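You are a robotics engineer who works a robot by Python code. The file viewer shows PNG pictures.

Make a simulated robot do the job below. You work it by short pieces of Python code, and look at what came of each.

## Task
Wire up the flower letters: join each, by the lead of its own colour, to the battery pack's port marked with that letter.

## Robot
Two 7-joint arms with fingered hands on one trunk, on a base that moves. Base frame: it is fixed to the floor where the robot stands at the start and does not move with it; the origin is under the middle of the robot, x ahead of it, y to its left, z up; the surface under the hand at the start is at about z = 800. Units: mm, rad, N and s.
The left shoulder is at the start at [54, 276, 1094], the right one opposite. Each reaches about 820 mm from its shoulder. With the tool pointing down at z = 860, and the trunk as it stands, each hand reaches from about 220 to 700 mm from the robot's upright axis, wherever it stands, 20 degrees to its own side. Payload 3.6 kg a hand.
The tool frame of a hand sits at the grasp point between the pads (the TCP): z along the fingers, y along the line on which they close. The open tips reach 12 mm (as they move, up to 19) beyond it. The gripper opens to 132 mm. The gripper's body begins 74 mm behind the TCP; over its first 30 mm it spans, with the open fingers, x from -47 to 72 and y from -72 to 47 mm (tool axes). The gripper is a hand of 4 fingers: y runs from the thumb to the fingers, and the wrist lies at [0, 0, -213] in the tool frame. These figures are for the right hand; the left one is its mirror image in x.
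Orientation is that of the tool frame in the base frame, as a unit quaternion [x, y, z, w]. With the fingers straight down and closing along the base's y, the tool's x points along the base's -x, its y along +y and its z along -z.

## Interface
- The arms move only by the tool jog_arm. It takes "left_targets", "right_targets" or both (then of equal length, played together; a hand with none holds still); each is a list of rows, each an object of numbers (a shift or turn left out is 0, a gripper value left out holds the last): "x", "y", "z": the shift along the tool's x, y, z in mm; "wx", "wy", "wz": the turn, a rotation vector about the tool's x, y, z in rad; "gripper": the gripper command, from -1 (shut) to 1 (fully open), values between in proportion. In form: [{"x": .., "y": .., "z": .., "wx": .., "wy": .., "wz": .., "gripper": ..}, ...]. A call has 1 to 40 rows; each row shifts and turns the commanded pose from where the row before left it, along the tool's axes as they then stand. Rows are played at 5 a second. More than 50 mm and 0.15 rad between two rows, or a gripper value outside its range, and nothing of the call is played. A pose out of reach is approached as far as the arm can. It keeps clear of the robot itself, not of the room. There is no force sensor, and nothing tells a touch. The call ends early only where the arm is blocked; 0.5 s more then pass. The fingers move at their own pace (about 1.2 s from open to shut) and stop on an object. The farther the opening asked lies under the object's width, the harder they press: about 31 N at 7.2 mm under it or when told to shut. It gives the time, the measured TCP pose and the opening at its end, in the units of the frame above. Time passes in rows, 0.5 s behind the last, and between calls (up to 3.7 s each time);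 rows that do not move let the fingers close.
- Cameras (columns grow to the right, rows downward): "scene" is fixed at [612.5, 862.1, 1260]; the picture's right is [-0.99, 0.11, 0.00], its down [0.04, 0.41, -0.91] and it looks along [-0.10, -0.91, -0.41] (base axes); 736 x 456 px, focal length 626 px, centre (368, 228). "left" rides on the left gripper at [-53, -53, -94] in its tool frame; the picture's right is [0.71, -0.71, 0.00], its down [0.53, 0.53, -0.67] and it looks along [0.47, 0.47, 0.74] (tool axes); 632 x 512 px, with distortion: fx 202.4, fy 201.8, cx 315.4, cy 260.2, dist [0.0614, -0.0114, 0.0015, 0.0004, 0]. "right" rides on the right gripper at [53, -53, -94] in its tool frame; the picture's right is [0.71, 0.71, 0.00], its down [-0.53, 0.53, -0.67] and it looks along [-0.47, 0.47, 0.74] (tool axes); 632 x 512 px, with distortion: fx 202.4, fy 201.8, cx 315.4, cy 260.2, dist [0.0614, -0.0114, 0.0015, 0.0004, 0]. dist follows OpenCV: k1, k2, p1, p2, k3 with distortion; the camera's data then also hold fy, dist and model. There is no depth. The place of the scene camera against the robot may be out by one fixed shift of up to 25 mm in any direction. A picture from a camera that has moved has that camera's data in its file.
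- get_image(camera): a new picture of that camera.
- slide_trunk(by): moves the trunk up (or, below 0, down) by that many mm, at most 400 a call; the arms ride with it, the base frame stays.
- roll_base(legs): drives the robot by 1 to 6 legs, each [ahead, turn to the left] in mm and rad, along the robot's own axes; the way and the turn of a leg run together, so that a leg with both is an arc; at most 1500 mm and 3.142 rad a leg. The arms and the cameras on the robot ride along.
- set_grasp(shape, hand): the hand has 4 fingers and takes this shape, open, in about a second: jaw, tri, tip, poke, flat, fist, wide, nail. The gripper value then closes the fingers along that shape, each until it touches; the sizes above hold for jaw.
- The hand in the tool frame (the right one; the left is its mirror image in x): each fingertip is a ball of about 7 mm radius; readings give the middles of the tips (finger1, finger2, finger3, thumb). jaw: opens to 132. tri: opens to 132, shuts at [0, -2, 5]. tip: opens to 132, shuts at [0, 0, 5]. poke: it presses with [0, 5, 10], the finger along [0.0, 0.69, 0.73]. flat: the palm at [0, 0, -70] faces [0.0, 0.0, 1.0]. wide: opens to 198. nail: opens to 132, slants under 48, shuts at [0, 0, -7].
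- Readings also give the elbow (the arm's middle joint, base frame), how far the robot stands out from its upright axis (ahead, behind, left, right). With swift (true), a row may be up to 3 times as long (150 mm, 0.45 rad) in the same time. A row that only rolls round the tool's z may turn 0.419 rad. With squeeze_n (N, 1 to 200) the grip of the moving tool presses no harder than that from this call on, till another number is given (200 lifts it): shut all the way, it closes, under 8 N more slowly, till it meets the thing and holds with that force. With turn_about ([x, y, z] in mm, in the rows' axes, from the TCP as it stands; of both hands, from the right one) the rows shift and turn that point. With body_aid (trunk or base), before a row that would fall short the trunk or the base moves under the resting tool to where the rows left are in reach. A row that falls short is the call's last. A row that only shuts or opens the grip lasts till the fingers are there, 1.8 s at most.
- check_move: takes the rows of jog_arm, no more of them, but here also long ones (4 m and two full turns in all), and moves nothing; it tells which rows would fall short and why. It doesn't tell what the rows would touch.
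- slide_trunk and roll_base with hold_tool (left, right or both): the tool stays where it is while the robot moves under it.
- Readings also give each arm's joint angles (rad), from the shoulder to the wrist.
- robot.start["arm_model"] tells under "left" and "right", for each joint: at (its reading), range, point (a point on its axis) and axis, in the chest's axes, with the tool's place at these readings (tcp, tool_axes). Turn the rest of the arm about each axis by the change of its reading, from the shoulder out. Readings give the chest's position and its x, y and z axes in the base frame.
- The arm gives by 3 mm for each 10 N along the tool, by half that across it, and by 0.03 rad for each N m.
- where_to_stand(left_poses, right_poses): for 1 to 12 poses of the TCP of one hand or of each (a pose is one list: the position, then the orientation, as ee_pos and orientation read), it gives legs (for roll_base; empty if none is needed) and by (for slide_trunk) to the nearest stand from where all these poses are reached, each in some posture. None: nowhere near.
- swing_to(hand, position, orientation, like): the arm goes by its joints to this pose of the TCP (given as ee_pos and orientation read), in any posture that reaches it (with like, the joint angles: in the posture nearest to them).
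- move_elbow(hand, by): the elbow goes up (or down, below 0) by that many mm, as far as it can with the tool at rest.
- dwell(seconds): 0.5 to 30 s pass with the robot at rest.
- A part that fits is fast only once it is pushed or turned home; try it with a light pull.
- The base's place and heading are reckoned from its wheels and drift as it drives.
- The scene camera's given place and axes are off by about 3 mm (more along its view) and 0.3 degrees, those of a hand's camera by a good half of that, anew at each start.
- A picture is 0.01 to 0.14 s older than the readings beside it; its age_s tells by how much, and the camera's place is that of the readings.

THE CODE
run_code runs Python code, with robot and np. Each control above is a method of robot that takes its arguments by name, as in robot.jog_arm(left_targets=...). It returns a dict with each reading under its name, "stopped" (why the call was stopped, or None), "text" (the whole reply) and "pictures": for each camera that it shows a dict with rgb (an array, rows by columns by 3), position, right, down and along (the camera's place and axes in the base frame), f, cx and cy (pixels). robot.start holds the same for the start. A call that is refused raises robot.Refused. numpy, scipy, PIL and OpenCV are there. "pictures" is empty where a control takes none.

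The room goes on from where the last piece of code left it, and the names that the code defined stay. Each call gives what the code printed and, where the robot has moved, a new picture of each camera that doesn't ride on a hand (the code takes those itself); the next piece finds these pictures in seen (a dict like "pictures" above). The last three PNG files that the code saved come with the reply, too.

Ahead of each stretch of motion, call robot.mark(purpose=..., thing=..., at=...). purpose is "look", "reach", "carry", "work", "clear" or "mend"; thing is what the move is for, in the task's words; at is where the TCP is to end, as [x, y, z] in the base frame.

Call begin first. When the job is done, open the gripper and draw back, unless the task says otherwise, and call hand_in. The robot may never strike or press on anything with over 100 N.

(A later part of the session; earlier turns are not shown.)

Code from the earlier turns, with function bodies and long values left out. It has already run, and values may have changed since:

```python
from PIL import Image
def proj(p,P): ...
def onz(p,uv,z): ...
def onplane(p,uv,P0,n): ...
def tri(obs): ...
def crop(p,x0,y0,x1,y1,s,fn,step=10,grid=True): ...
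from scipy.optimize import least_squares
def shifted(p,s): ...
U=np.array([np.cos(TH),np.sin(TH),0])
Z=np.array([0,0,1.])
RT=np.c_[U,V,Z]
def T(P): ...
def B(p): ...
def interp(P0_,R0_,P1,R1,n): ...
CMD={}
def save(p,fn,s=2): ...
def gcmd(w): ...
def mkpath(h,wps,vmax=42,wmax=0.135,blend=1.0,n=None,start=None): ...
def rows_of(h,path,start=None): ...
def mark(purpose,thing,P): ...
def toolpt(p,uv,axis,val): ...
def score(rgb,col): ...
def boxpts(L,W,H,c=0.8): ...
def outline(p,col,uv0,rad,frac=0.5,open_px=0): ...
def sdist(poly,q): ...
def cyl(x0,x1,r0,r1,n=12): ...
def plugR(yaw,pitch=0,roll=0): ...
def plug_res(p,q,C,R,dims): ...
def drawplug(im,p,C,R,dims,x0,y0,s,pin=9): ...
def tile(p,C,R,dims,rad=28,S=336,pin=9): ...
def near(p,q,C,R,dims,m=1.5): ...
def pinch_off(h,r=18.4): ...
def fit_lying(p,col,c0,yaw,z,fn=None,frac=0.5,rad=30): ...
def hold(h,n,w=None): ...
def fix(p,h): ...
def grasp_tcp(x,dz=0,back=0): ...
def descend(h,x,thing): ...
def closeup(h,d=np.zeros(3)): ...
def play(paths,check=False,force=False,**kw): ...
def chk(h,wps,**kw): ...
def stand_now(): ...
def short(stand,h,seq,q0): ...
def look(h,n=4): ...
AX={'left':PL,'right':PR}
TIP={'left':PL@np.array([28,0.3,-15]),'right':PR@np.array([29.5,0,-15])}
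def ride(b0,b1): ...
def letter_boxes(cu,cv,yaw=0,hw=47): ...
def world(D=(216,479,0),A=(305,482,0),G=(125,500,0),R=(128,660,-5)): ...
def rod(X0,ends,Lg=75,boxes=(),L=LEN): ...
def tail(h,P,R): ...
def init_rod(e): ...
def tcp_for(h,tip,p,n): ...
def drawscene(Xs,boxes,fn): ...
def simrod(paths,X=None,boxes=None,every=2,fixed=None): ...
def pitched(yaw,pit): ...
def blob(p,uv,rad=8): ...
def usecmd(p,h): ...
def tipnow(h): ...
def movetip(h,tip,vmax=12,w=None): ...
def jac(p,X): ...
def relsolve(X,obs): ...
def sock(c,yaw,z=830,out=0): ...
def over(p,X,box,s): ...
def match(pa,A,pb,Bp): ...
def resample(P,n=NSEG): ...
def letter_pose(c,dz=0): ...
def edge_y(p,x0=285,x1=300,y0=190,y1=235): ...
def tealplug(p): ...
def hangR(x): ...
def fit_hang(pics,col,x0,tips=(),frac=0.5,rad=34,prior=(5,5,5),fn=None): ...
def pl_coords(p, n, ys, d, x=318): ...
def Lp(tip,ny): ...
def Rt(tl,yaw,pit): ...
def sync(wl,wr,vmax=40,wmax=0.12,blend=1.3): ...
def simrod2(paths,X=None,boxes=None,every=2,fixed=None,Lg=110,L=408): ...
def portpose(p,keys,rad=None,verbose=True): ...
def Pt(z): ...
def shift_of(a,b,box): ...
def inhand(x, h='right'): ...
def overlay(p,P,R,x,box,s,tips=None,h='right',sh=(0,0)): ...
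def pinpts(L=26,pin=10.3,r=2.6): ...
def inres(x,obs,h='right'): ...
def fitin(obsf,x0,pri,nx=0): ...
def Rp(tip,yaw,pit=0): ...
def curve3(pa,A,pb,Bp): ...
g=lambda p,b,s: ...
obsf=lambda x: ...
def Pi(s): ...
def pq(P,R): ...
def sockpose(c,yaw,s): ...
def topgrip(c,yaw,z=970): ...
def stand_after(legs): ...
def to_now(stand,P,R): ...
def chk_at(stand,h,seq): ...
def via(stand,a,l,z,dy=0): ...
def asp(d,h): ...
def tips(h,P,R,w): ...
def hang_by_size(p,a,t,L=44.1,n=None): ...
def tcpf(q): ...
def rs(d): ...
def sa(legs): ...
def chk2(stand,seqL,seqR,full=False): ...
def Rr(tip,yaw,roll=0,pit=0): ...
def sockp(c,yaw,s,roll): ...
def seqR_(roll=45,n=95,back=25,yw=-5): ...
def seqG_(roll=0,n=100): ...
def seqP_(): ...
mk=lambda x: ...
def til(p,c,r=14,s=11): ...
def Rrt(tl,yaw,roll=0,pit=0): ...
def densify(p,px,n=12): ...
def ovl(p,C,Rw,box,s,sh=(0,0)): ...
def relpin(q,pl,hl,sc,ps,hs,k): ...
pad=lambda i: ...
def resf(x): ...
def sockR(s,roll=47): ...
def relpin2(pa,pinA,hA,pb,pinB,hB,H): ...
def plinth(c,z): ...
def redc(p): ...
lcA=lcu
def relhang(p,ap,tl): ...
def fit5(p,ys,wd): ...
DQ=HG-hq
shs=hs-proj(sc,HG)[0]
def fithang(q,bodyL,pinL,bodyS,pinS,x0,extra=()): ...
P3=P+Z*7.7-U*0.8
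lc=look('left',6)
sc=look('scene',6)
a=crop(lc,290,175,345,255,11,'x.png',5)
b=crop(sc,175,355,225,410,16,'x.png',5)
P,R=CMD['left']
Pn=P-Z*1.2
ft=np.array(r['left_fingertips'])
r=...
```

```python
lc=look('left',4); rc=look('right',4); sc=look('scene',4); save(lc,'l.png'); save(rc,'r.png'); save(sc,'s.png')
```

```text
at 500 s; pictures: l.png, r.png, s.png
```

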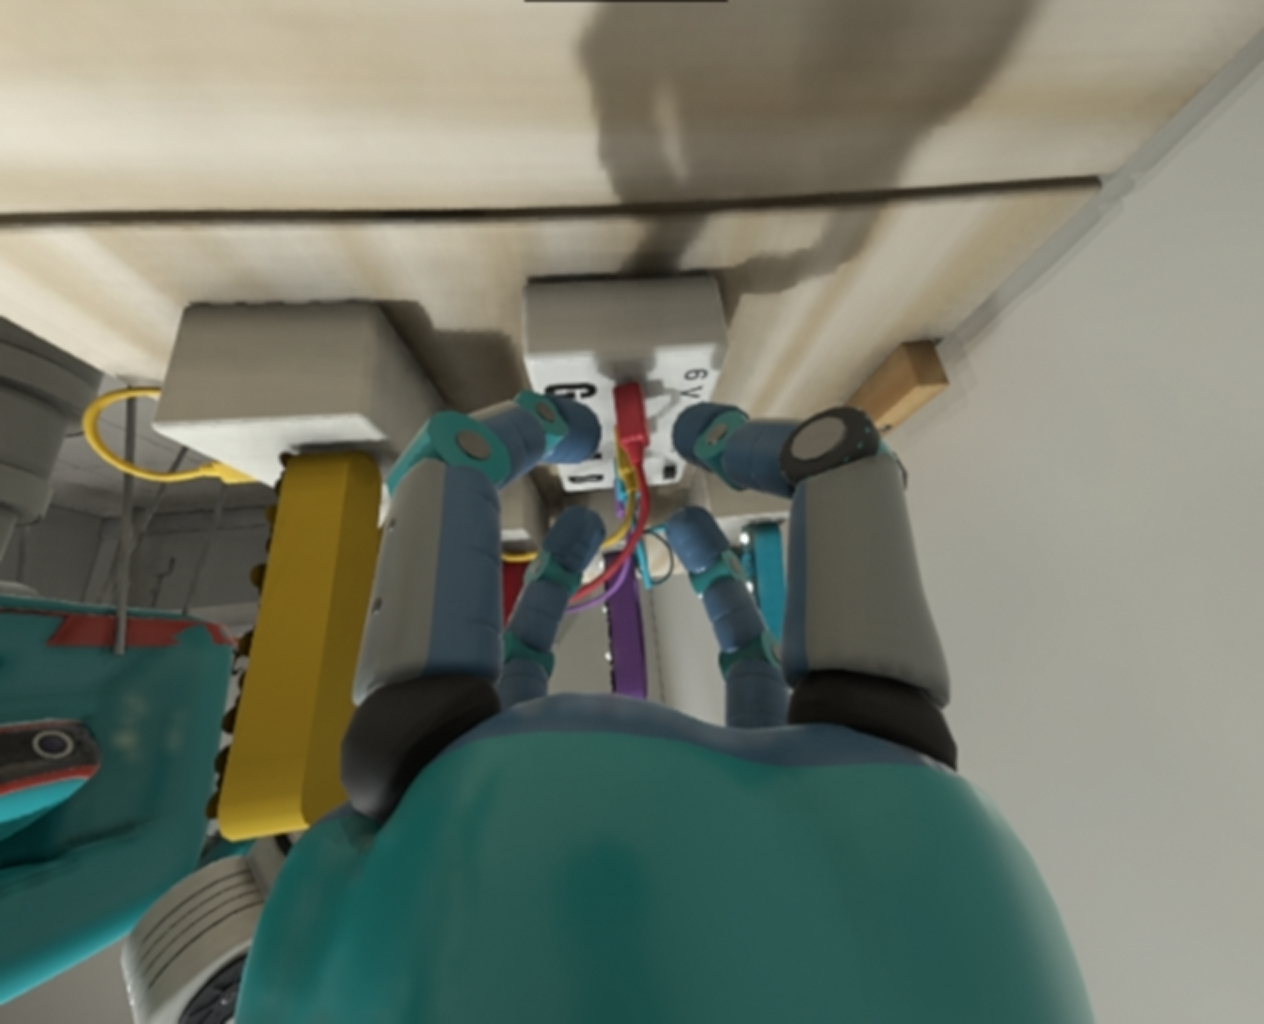

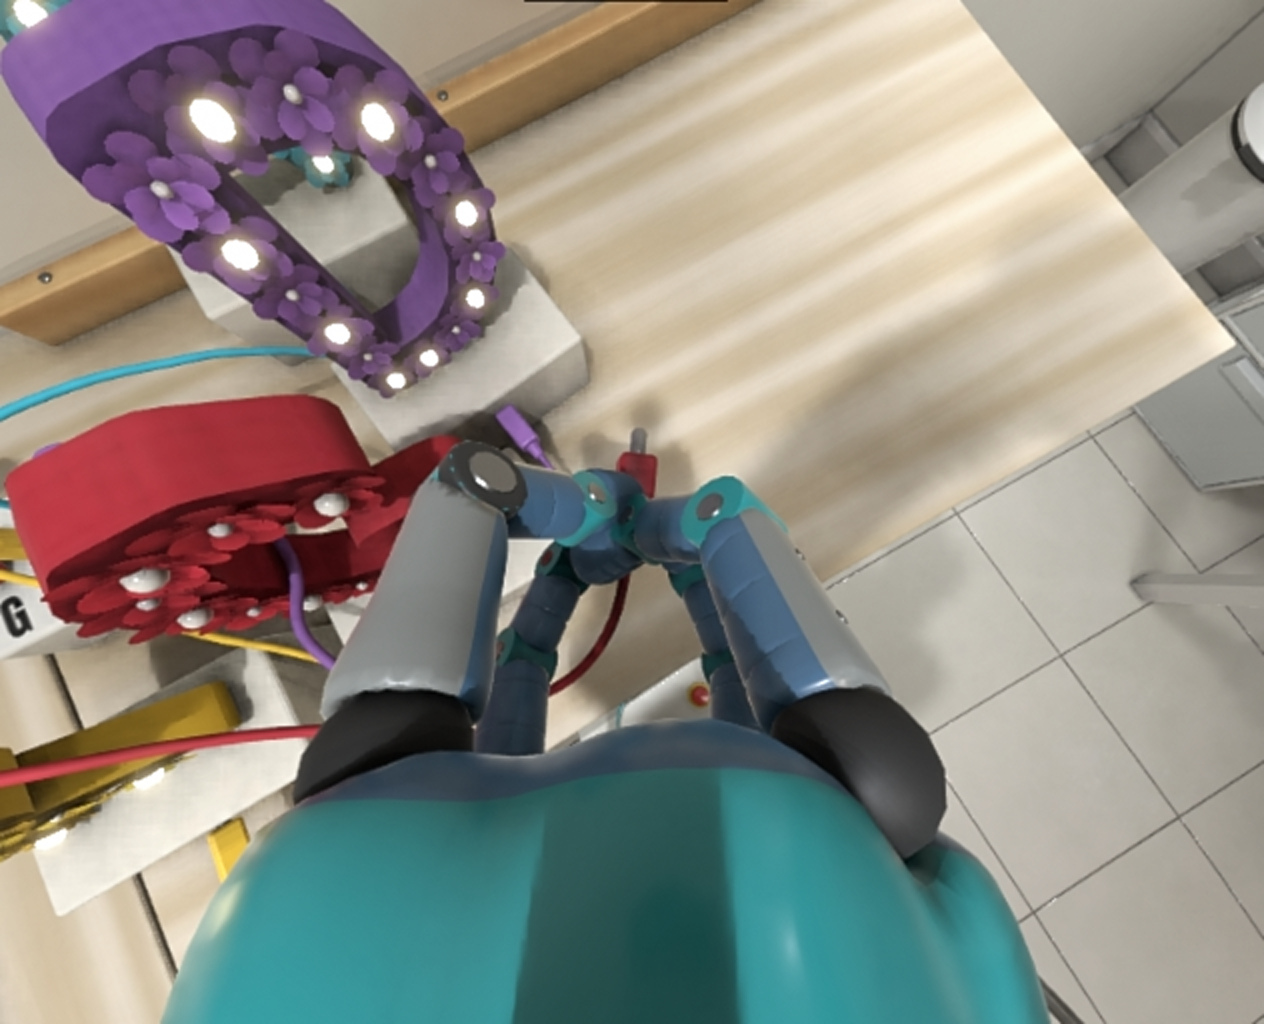

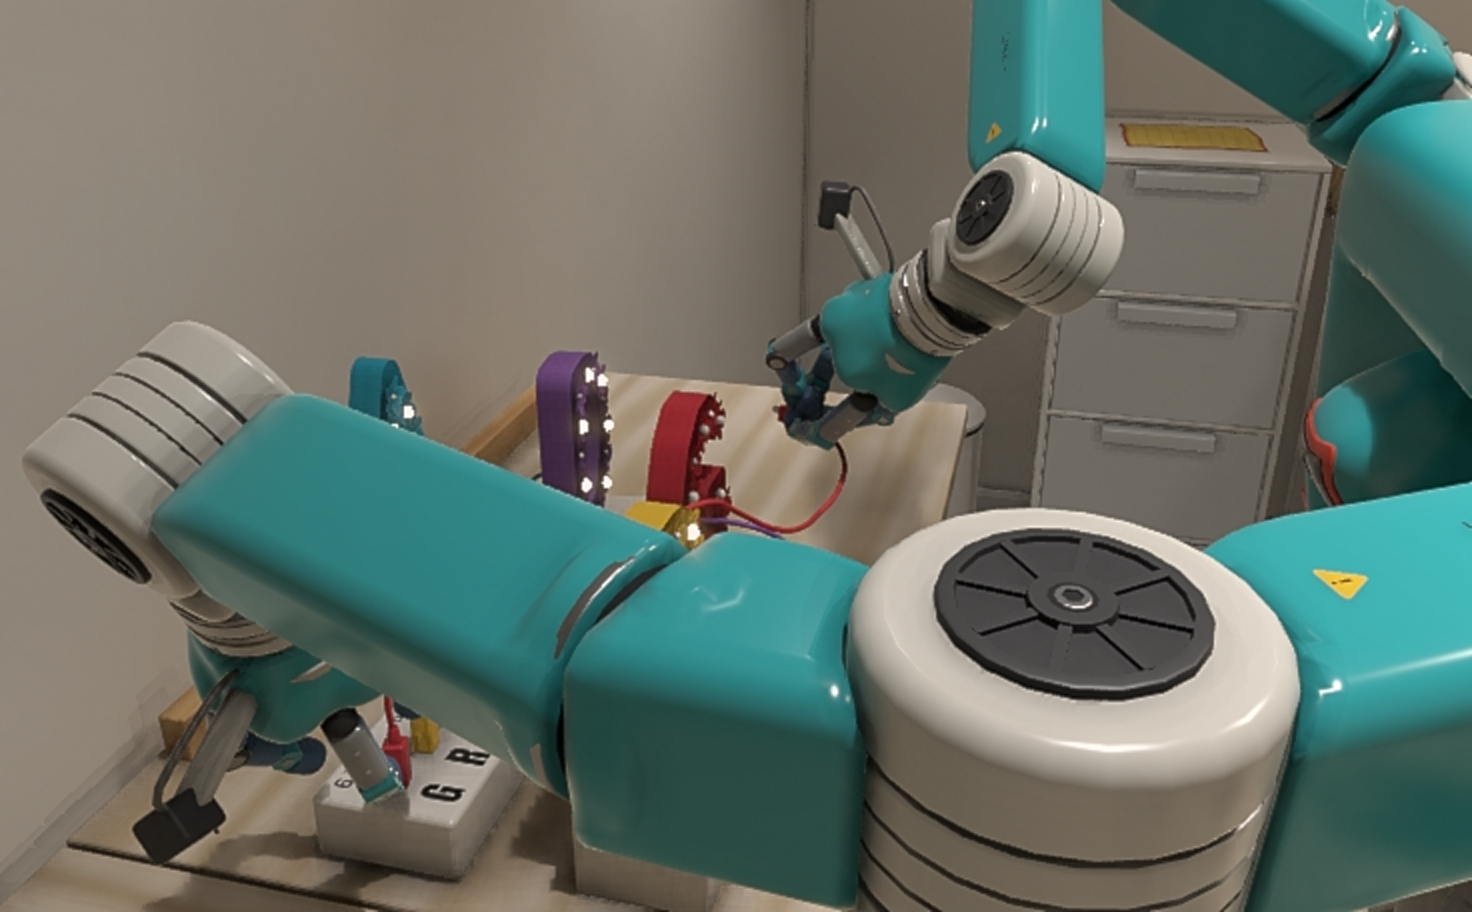

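```python
Spx=np.array([(345,260),(353,260),(370,261),(385,266),(397,276),(406,287),(406.5,291.5),(398,293),(390,291)])
Sd=densify(sc,Spx,20)
def m3(p,pts):
  for uv in pts:
    c=[]
    for q_ in Sd:
        X,e=tri([(p,uv),(sc,q_-shs)]); c.append((np.abs(e).sum(),T(X).round(),q_.round()))
    k=min(c,key=lambda k:k[0]); print(uv,round(k[0],1),k[1],k[2])
m3(lcA,[(303,1),(293,7),(287,20),(291,37),(303,51),(316,60)]); m3(rc,[(145,280),(148,295),(148,312),(156,324),(165,332)])
print(T(onplane(sc,np.array([380,311.3])-shs,B([91,500,0]),U)))
crop(lcA,260,0,380,100,8,'b.png')
```

```text
(303, 1) 0.1 [ 74. 485. 858.] [398. 293.]
(293, 7) 0.1 [ 67. 489. 874.] [403. 284.]
(287, 20) 5.6 [ 63. 477. 864.] [406. 287.]
(291, 37) 5.6 [ 66. 462. 855.] [406. 287.]
(303, 51) 0.1 [ 75. 439. 833.] [404. 292.]
(316, 60) 0.0 [ 88. 454. 869.] [393. 272.]
(145, 280) 8.6 [133. 521. 915.] [345. 260.]
(148, 295) 0.3 [125. 524. 916.] [349. 260.]
(148, 312) 0.3 [113. 527. 919.] [358. 260.]
(156, 324) 0.0 [103. 525. 919.] [367. 261.]
(165, 332) 0.5 [ 95. 524. 917.] [374. 262.]
[ 91.   508.4  842.24]
at 500 s; pictures: b.png
```

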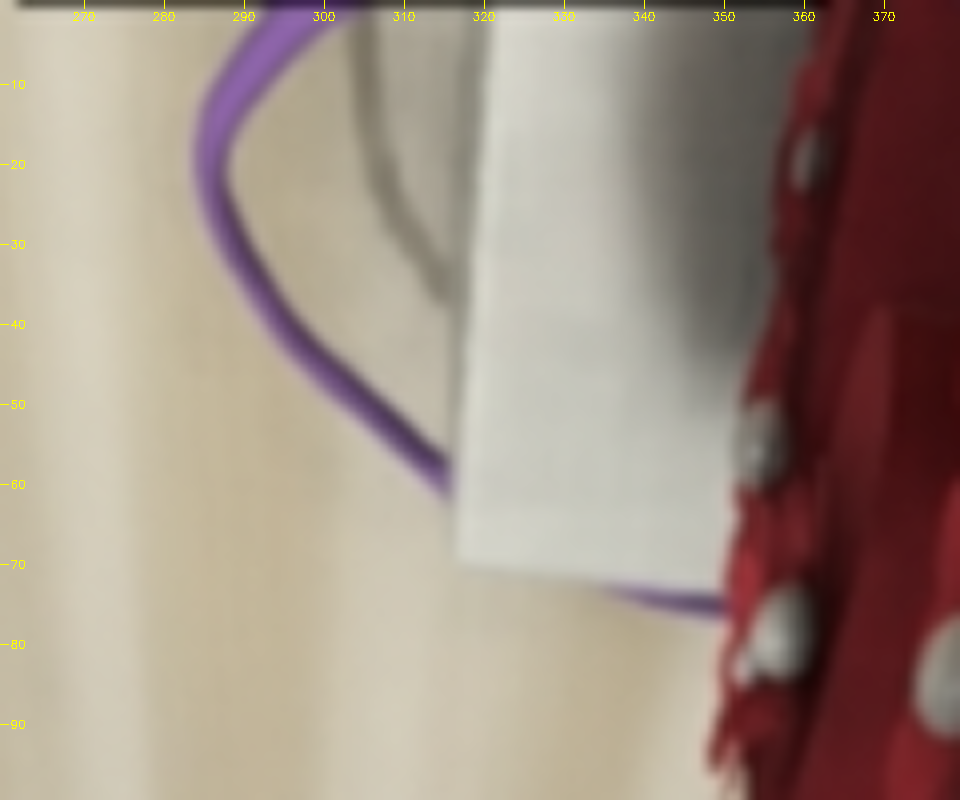

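```python
P,R=CMD['left']; Pt_,Rt_=topgrip((125,502),0,972); Pt_=Pt_-DQ*0.5
Ra=interp(P,R,Pt_,Rt_,10)
wl=[(B([226,728,1005]),Ra[1][1],44),(B([175,610,1045]),Ra[6][1],62),(Pt_+Z*35,Rt_,70)]
for ro in (0,-15,-30):
    wr=[Rr([80,430,932],-20,ro/3),Rr([52,490,895],-5,ro),Rr([56,502,843],0,ro)]
    pp=sync(wl,wr,vmax=30,wmax=0.11); 
    pq={'left':pp['left']+[(Pt_,Rt_,60)]*3,'right':pp['right']+mkpath('right',[Rr([108,502,839],0,ro)],vmax=20,blend=0,start=pp['right'][-1][:2])}
    c=robot.check_move(**{h+'_targets':rows_of(h,pq[h]) for h in pq}); print(ro,len(pq['left']),len(pq['right']),c['text'].split('\n')[0][:300])
```

```text
0 18 18 every row is in reach
-15 18 18 every row is in reach
-30 18 18 right hand would fall short: row 10 (row 10: the arm would meet the robot's body; short by 5.0 mm and 0.017 rad; another posture of the arm reaches the last pose; with body_aid the robot looks for a place from which the rows are in reach)
at 502 s; pictures: scene
```

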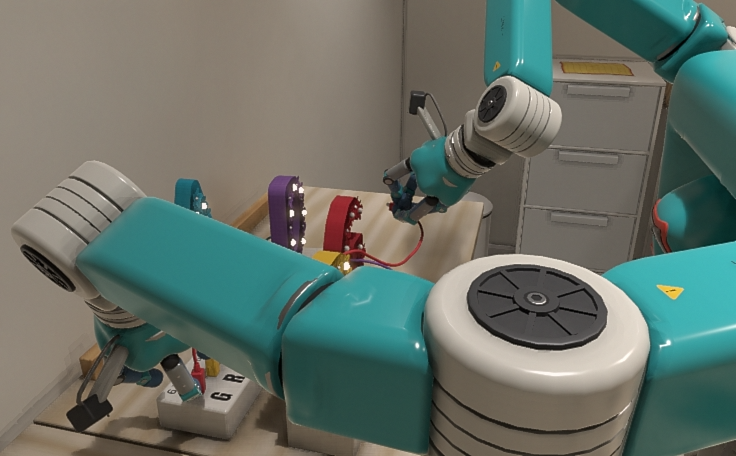

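```python
ro=-10; wr=[Rr([80,430,932],-20,ro/3),Rr([52,490,895],-5,ro),Rr([56,502,843],0,ro)]
pp=sync(wl,wr,vmax=28,wmax=0.11)
mark('carry','red lead to the socket of G',pp['right'][-1][0])
r=play(pp); print(r['right_fingertips'])
```

```text
left tcp [ 134.32  502.92 1006.  ] err [-1.29  3.29 -1.  ] rot [ 2.  2. -7.] gap 69.7 q [ 1.89  0.45 -1.29  1.12 -1.32  1.7   1.83] el [ -34.  737. 1178.]
right tcp [ 28.82 504.23 855.4 ] err [ 0.32 -0.2  -1.39] rot [-10.   1.  -3.] gap 22.4 q [ 2.    0.12 -1.8   1.9   1.06 -1.57 -1.68] el [ -38.  317. 1166.]
[[-11.6, 1.4, -15.6], [0.0, 15.5, 2.9], [-11.2, 0.3, 1.4], [-0.1, -3.8, -3.5]]
at 506 s; pictures: scene
```

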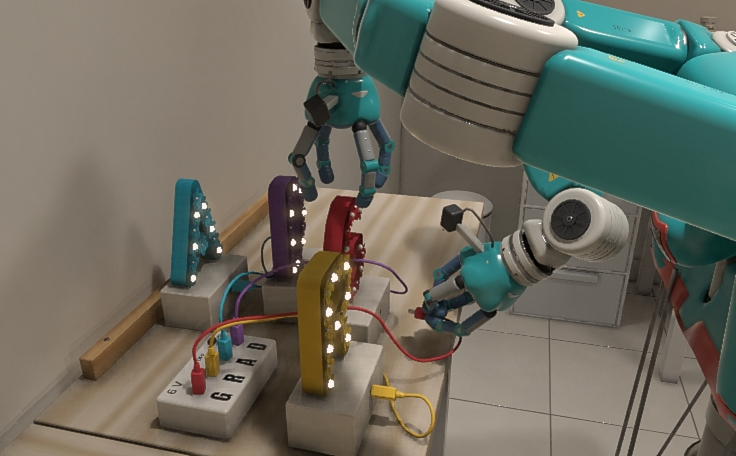

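```python
lc=look('left',8); rc=look('right',8); sc=look('scene',10); save(lc,'l.png'); save(rc,'r.png'); save(sc,'s.png')
```

```text
at 511 s; pictures: l.png, r.png, s.png
```

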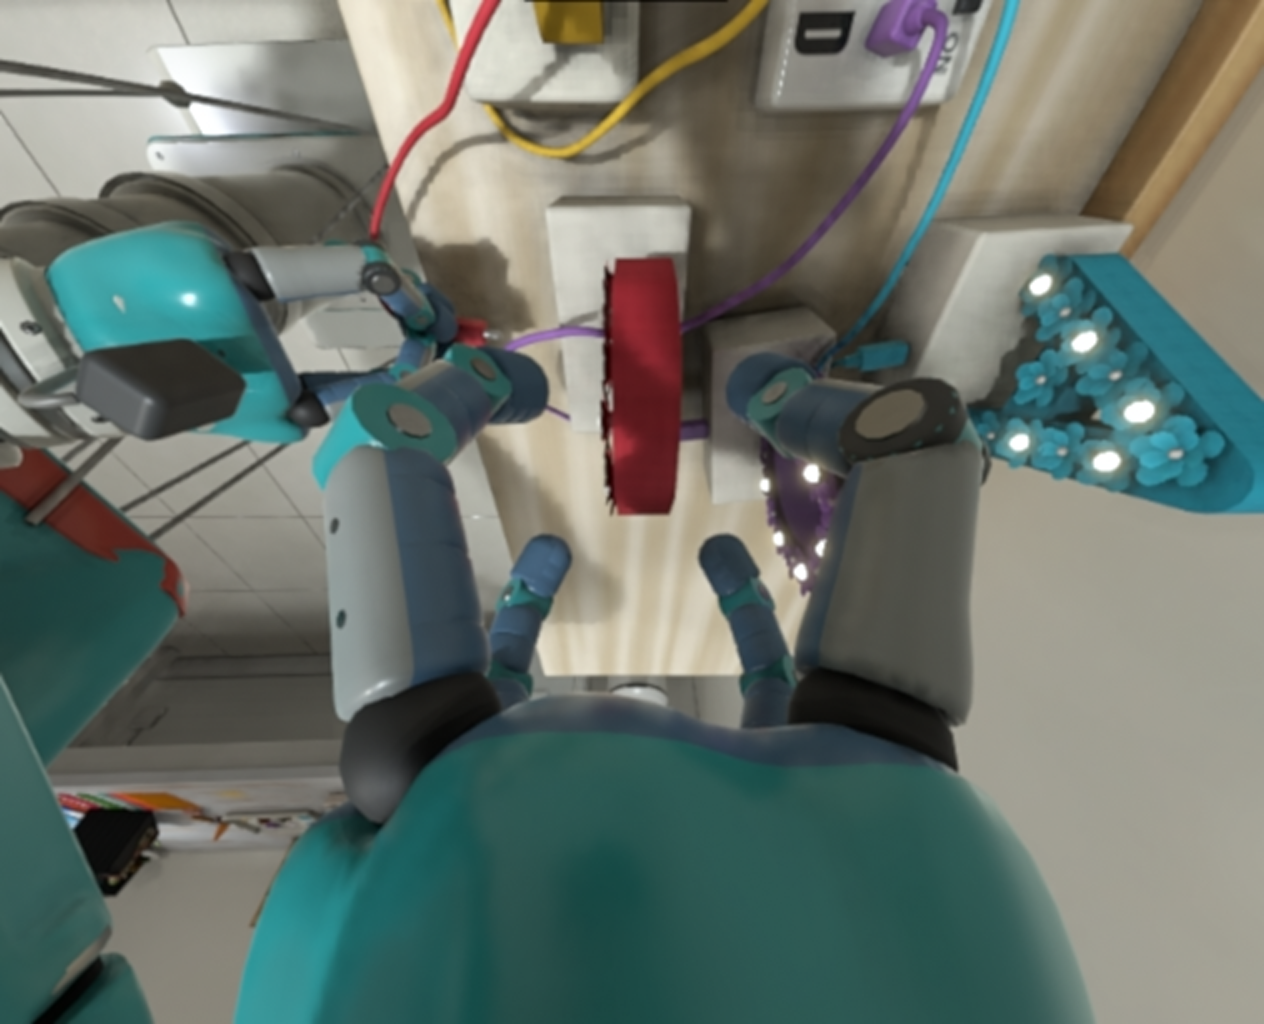

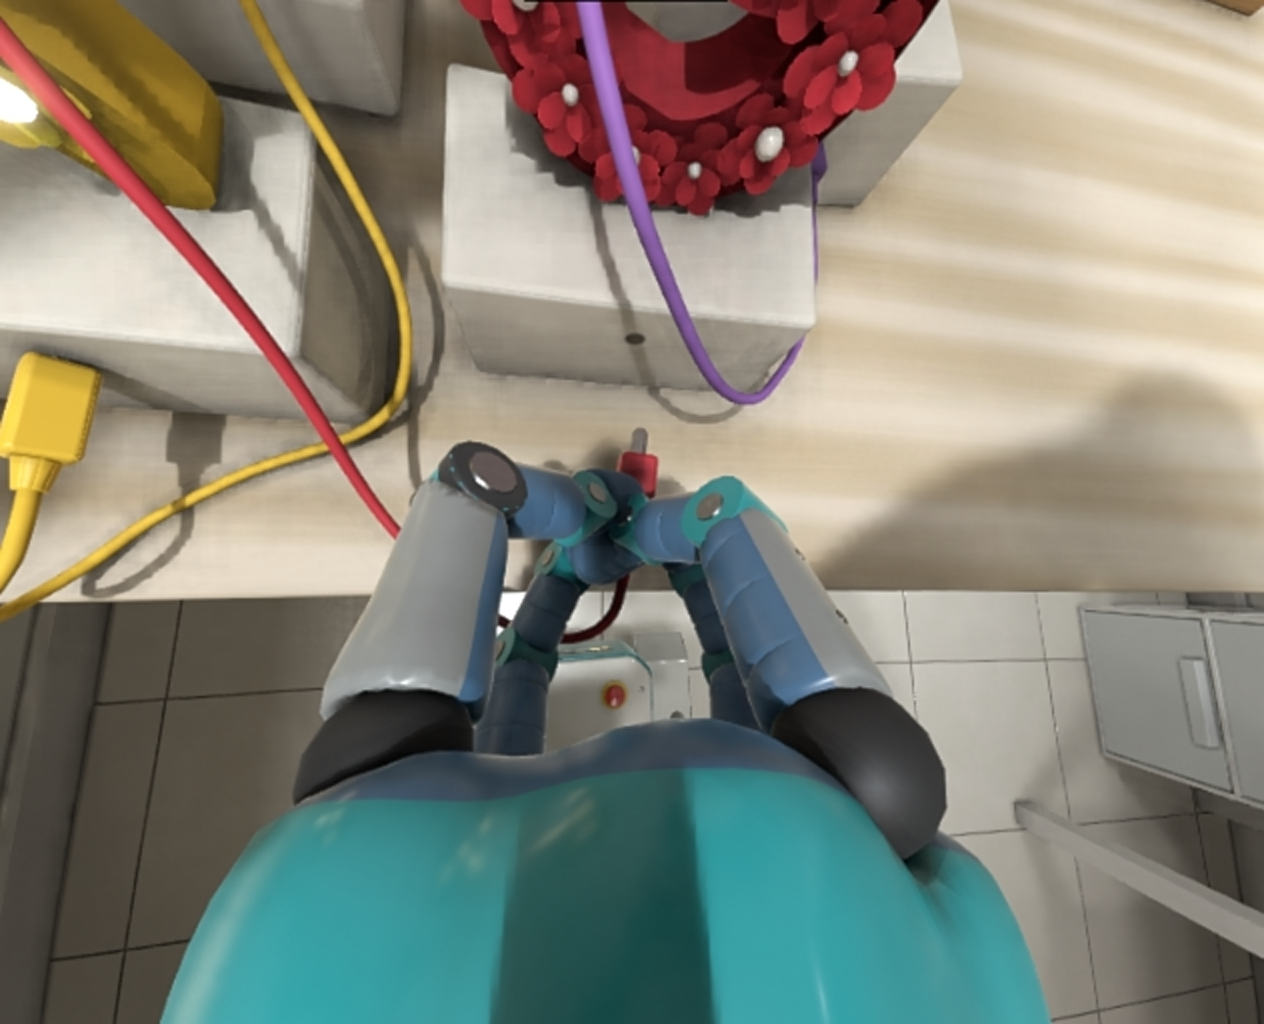

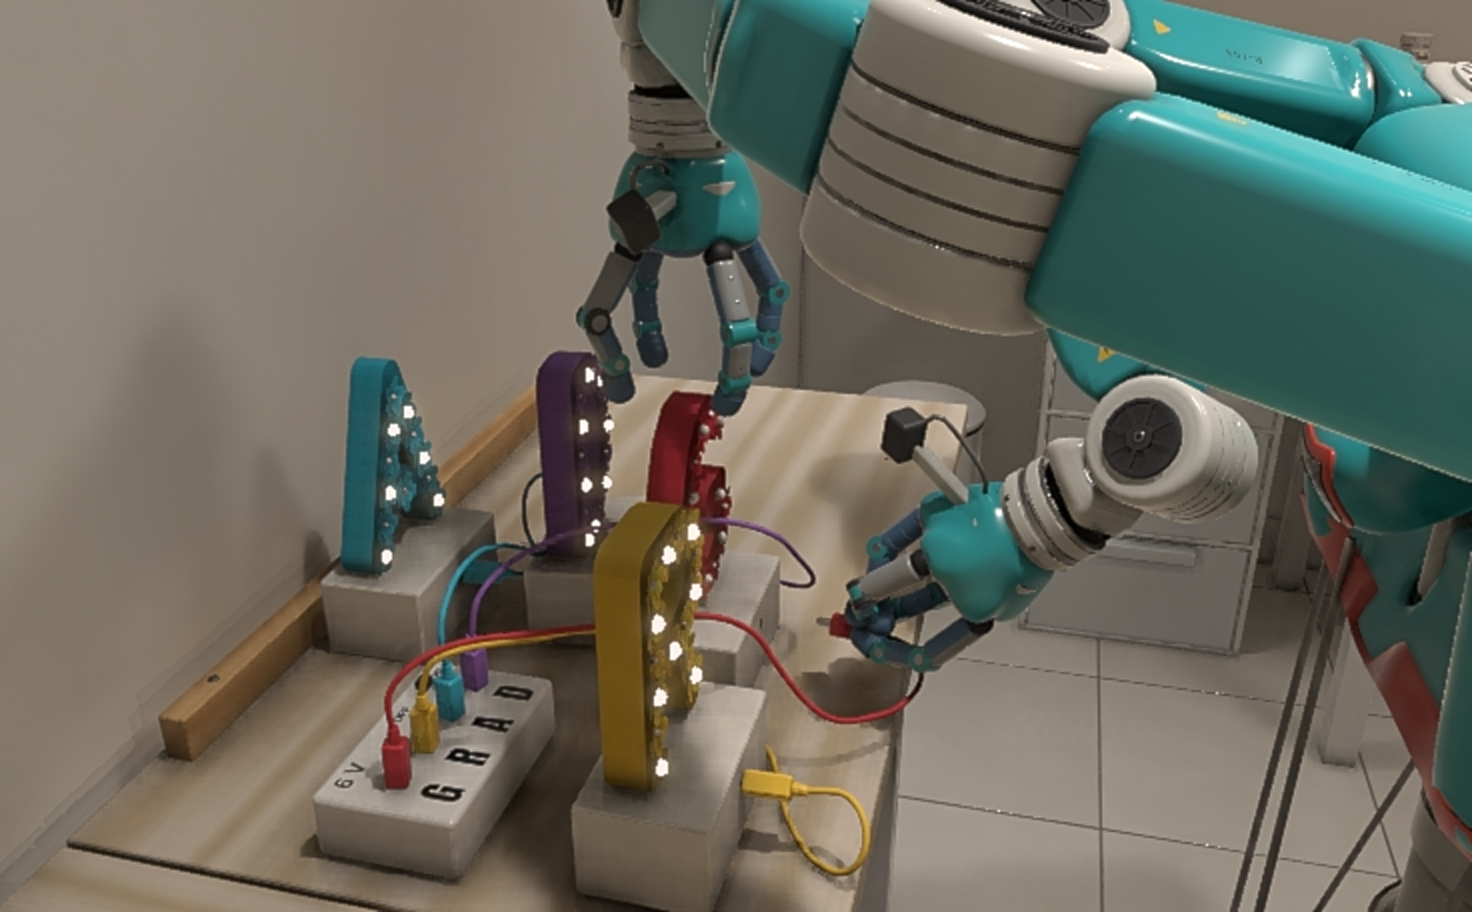

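```python
lcu=usecmd(lc,'left'); rcu=usecmd(rc,'right')
a=crop(lc,220,150,265,185,16,'x.png',5); b=crop(sc,372,295,437,330,16,'x.png',5); c=crop(rc,300,205,340,250,12,'x.png',5)
d_=crop(lc,290,120,355,265,4,'x.png',10)
pad=lambda i,H:np.vstack([i,np.zeros((H-len(i),i.shape[1],3),np.uint8)])
top=np.hstack([a,b]); bot=np.hstack([pad(c,580),d_]); bot=np.hstack([bot,np.zeros((580,top.shape[1]-bot.shape[1],3),np.uint8)])
Image.fromarray(np.vstack([top,bot])).save('b.png')
hr=blob(rc,(317,169),9); print(hr, T(onz(rcu,hr[0],839)))
print([T(onz(rcu,uv,854)).round(1) for uv in [(222,143),(260,148),(330,156),(400,162.5),(407,163),(224,33)]])
print([T(onz(lcu,uv,854)).round(1) for uv in [(274.5,103),(345,103),(286,216)]])
print(T(rc['tcp'][0]),T(CMD['right'][0]),T(lc['tcp'][0]),T(CMD['left'][0]))
```

```text
(array([316.91, 169.05]), array([9.38, 5.5 ])) [ 90.05 499.51 839.  ]
[array([ 90.3, 558.3, 854. ]), array([ 90.3, 537.2, 854. ]), array([ 90.5, 493.7, 854. ]), array([ 91. , 444.9, 854. ]), array([ 91.1, 439.8, 854. ]), array([160.1, 559.3, 854. ])]
[array([ 94.4, 554.2, 854. ]), array([161.4, 554.4, 854. ]), array([ 93.2, 434.4, 854. ])]
[ 28.83 503.32 857.74] [ 28.5  504.43 856.79] [ 133.97  502.31 1005.68] [ 135.61  499.62 1007.  ]
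at 511 s; pictures: x.png, b.png
```

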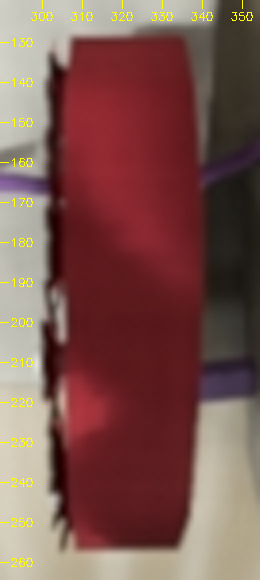

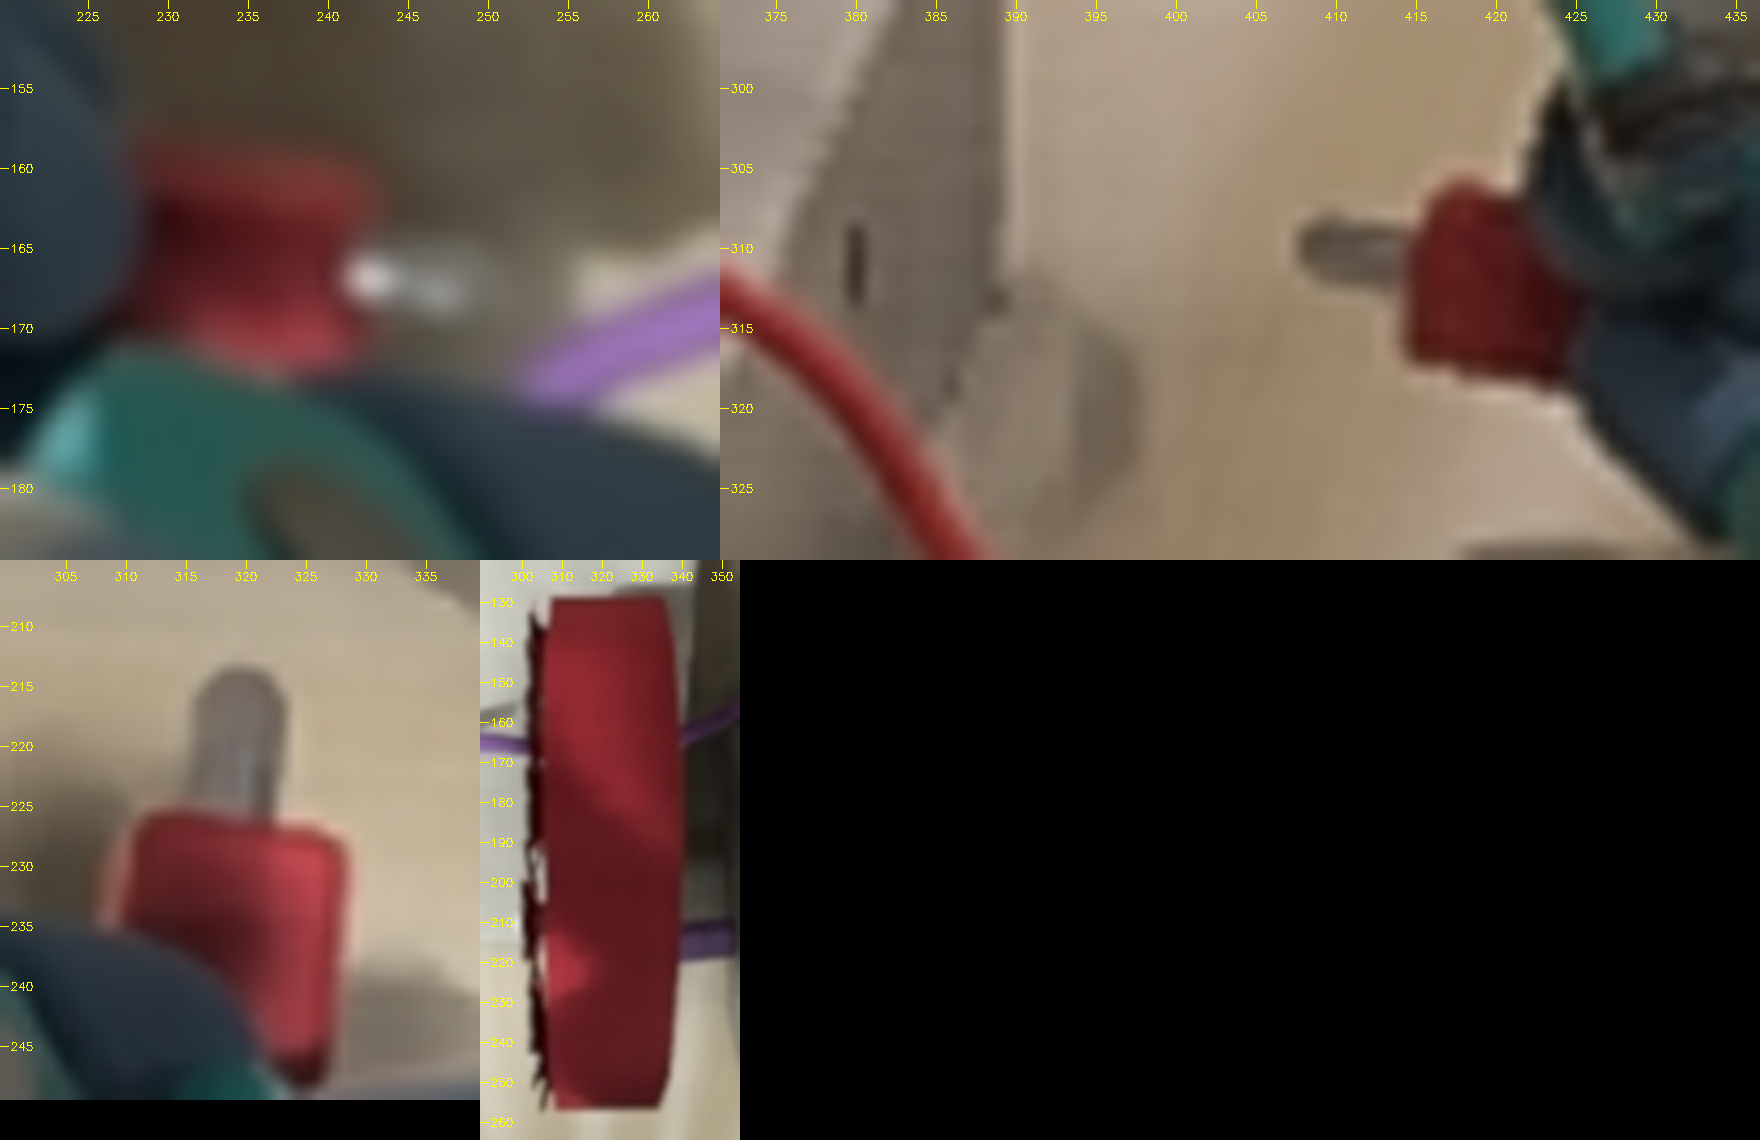

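```python
H=onz(rcu,hr[0],839); hs=np.array([380,311.1]); shs=hs-proj(sc,H)[0]; shr=np.zeros(2); print(shs)
PR=CMD['right']
obs=[(sc,PR,[(418,305.7),(421,306.8),(415.5,308),(414,313),(414.3,317),(418,318.3),(423.5,319.3)],[(407.5,310),(410,308),(410,312.3),(413.5,308.6),(413.5,312.8)],shs,2.0),
     (rcu,PR,[(313,225.3),(319,225.8),(325,226.6),(328.5,229.5),(328,236),(327.2,243),(308.6,230),(307.6,234.5)],[(319.6,213.2),(315.7,218),(323.4,218.5),(315,223),(322.7,224)],shr,2.0)]
def resf(x): return np.r_[inres(x,obs),(x-[4,0,-14,0,0,0])/[10,10,10,10,6,10]]
s=least_squares(resf,np.array([4,-2,-14,-5,0,5.])); x=s.x; print(x,np.sqrt(np.diag(np.linalg.inv(s.jac.T@s.jac))),s.fun.round(1))
c,M=inhand(x); print('tip',T(PR[0]+PR[1]@(c+M[:,0]*23.3)),'dir',(PR[1]@M[:,0])@RT,'hole',T(H))
shl=proj(lcu,B([92,499-4,854]))[0]*0
Image.fromarray(np.hstack([overlay(sc,*PR,x,(400,295,445,330),16,sh=shs),overlay(rcu,*PR,x,(295,205,345,261),10,sh=shr),overlay(shifted(lcu,RT@np.array([-3,4.5,0])),*PR,x,(215,150,260,185),16)])).save('b.png')
for uv in [(306,190),(340.5,190),(306.5,235),(338.5,235),(322,256.5),(322,129)]: print(uv,T(onz(lcu,uv,982)))
```

```text
[-0.87  0.28]
[  3.82  -1.26 -11.64  -6.51   1.03   9.39] [0.18 0.25 0.49 1.02 1.71 1.99] [-0.5 -1.5  0.6  1.1  0.3 -0.2 -0.5 -0.   0.3 -0.3  0.5 -0.7 -0.7  0.2
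  0.5 -0.2  0.2  0.2 -0.3  0.5 -0.9 -0.1 -0.   0.1 -0.2 -0.  -0.1  0.2
 -0.7  0.2  0.9]
tip [ 55.46 498.5  845.59] dir [ 0.99 -0.11  0.  ] hole [ 90.05 499.51 839.  ]
(306, 190) [127.91 524.47 982.  ]
(340.5, 190) [148.68 524.5  982.  ]
(306.5, 235) [127.29 491.72 982.  ]
(338.5, 235) [150.11 491.79 982.  ]
(322, 256.5) [138.84 471.45 982.  ]
(322, 129) [136.76 555.05 982.  ]
at 511 s; pictures: x.png, b.png
```

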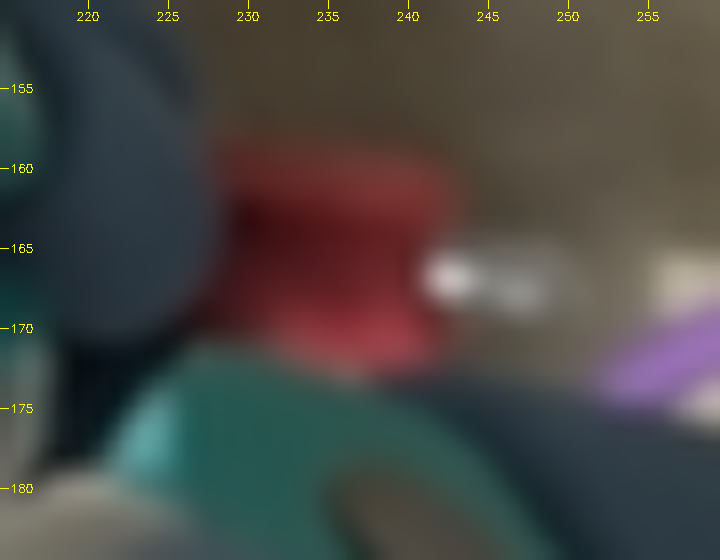

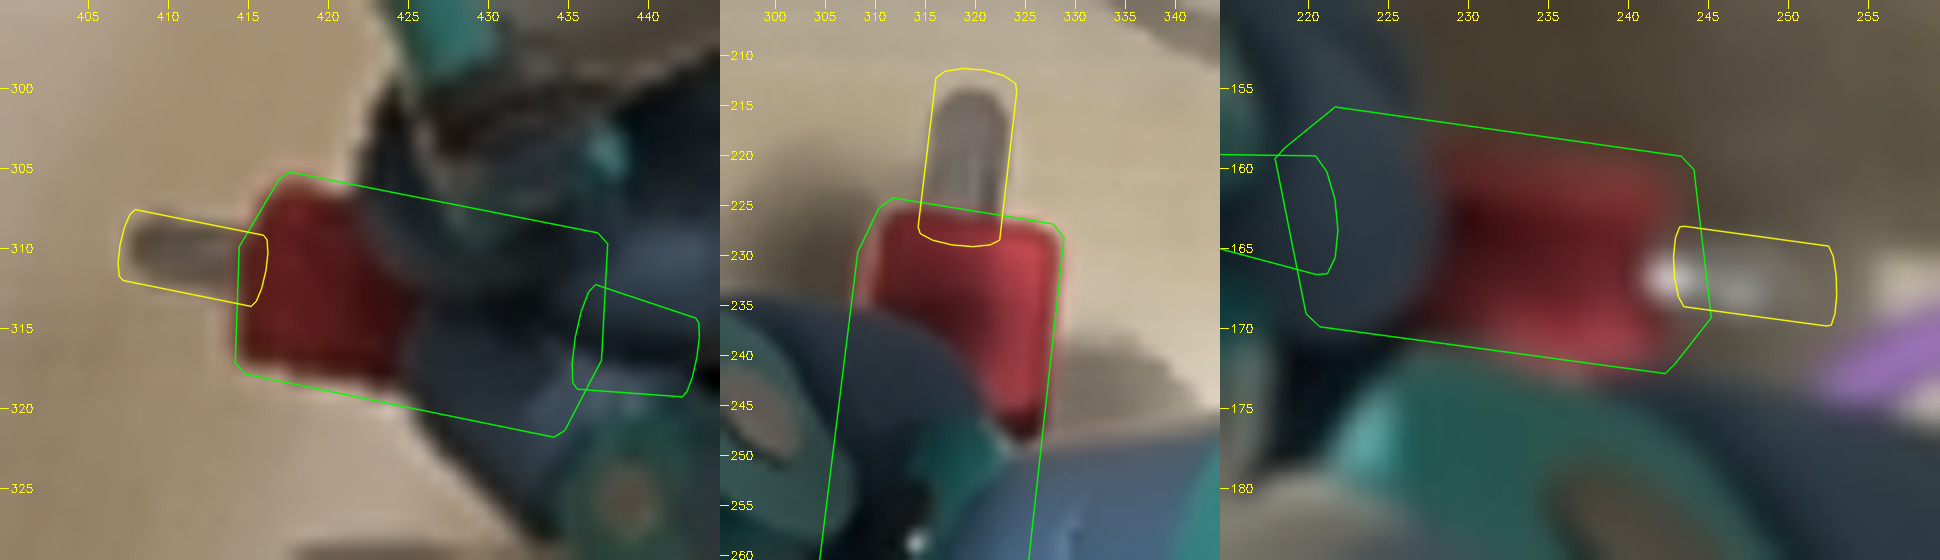

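```python
AX['right']=M.copy(); TIP['right']=c+M[:,0]*23.3
HGs=T(H); HGs[0]=90.5
def sockG(s): return Rr(HGs+np.array([s,0,0]),0.3,-1)
Pl=B([137,501.5,973]); Rl=CMD['left'][1]
pp=sync([(Pl+Z*12,Rl,68,14),(Pl,Rl,62,10)],[(*sockG(-24),None,8),(*sockG(-7),None,6)],blend=0.9,wmax=0.06)
mark('reach','top of letter G (to steady it)',Pl)
r=play(pp)
r=play({'left':[(Pl,Rl,50),(Pl,Rl,0)]}); print(r['left_fingertips'])
mark('work','letter G (hold it down)',Pl-Z*6)
r=play({'left':mkpath('left',[(Pl-Z*6,Rl,None,3)],blend=0.5)})
```

```text
left tcp [136.83 503.36 973.1 ] err [-0.17  1.86  0.1 ] rot [ 2.  2. -7.] gap 58.5 q [ 1.83  0.45 -1.32  1.16 -1.35  1.64  1.84] el [ -29.  742. 1162.]
right tcp [ 55.46 503.36 850.2 ] err [-0.58  1.11 -0.03] rot [0. 2. 2.] gap 22.4 q [ 1.99  0.19 -1.86  1.92  0.95 -1.45 -1.77] el [ -31.  294. 1172.]
left tcp [138.83 504.57 972.6 ] err [ 1.83  3.07 -0.4 ] rot [ 2.  2. -7.] gap 38.5 q [ 1.83  0.45 -1.32  1.16 -1.35  1.64  1.84] el [ -29.  742. 1162.]
[[-30.7, -0.4, 5.4], [-0.4, 29.3, 5.1], [28.4, -0.3, 5.3], [-0.2, -24.4, 6.1]]
left tcp [136.38 504.26 971.4 ] err [-0.62  2.76  4.4 ] rot [-4.  3. -7.] gap 37.8 q [ 1.83  0.45 -1.32  1.16 -1.35  1.64  1.84] el [ -29.  744. 1158.]
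at 516 s; pictures: scene
```

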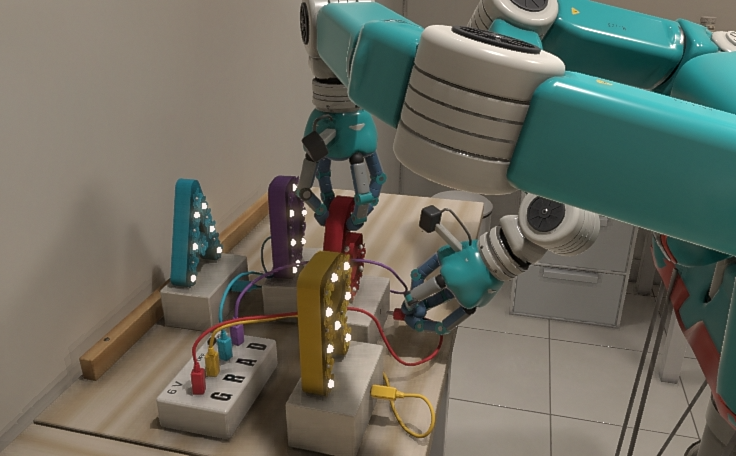

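```python
lc=look('left',6); rc=look('right',8); sc=look('scene',10)
b=crop(sc,365,285,425,330,14,'x.png',5); c=crop(rc,290,180,350,243,10,'x.png',5)
Image.fromarray(np.hstack([b,c])).save('b.png'); save(rc,'r.png'); save(lc,'l.png')
print(T(rc['tcp'][0]),T(CMD['right'][0]),T(lc['tcp'][0]),T(CMD['left'][0]))
```

```text
[ 55.14 502.82 850.83] [ 56.04 502.25 850.23] [136.37 503.49 971.26] [137.  501.5 967. ]
at 521 s; pictures: b.png, r.png, l.png
```

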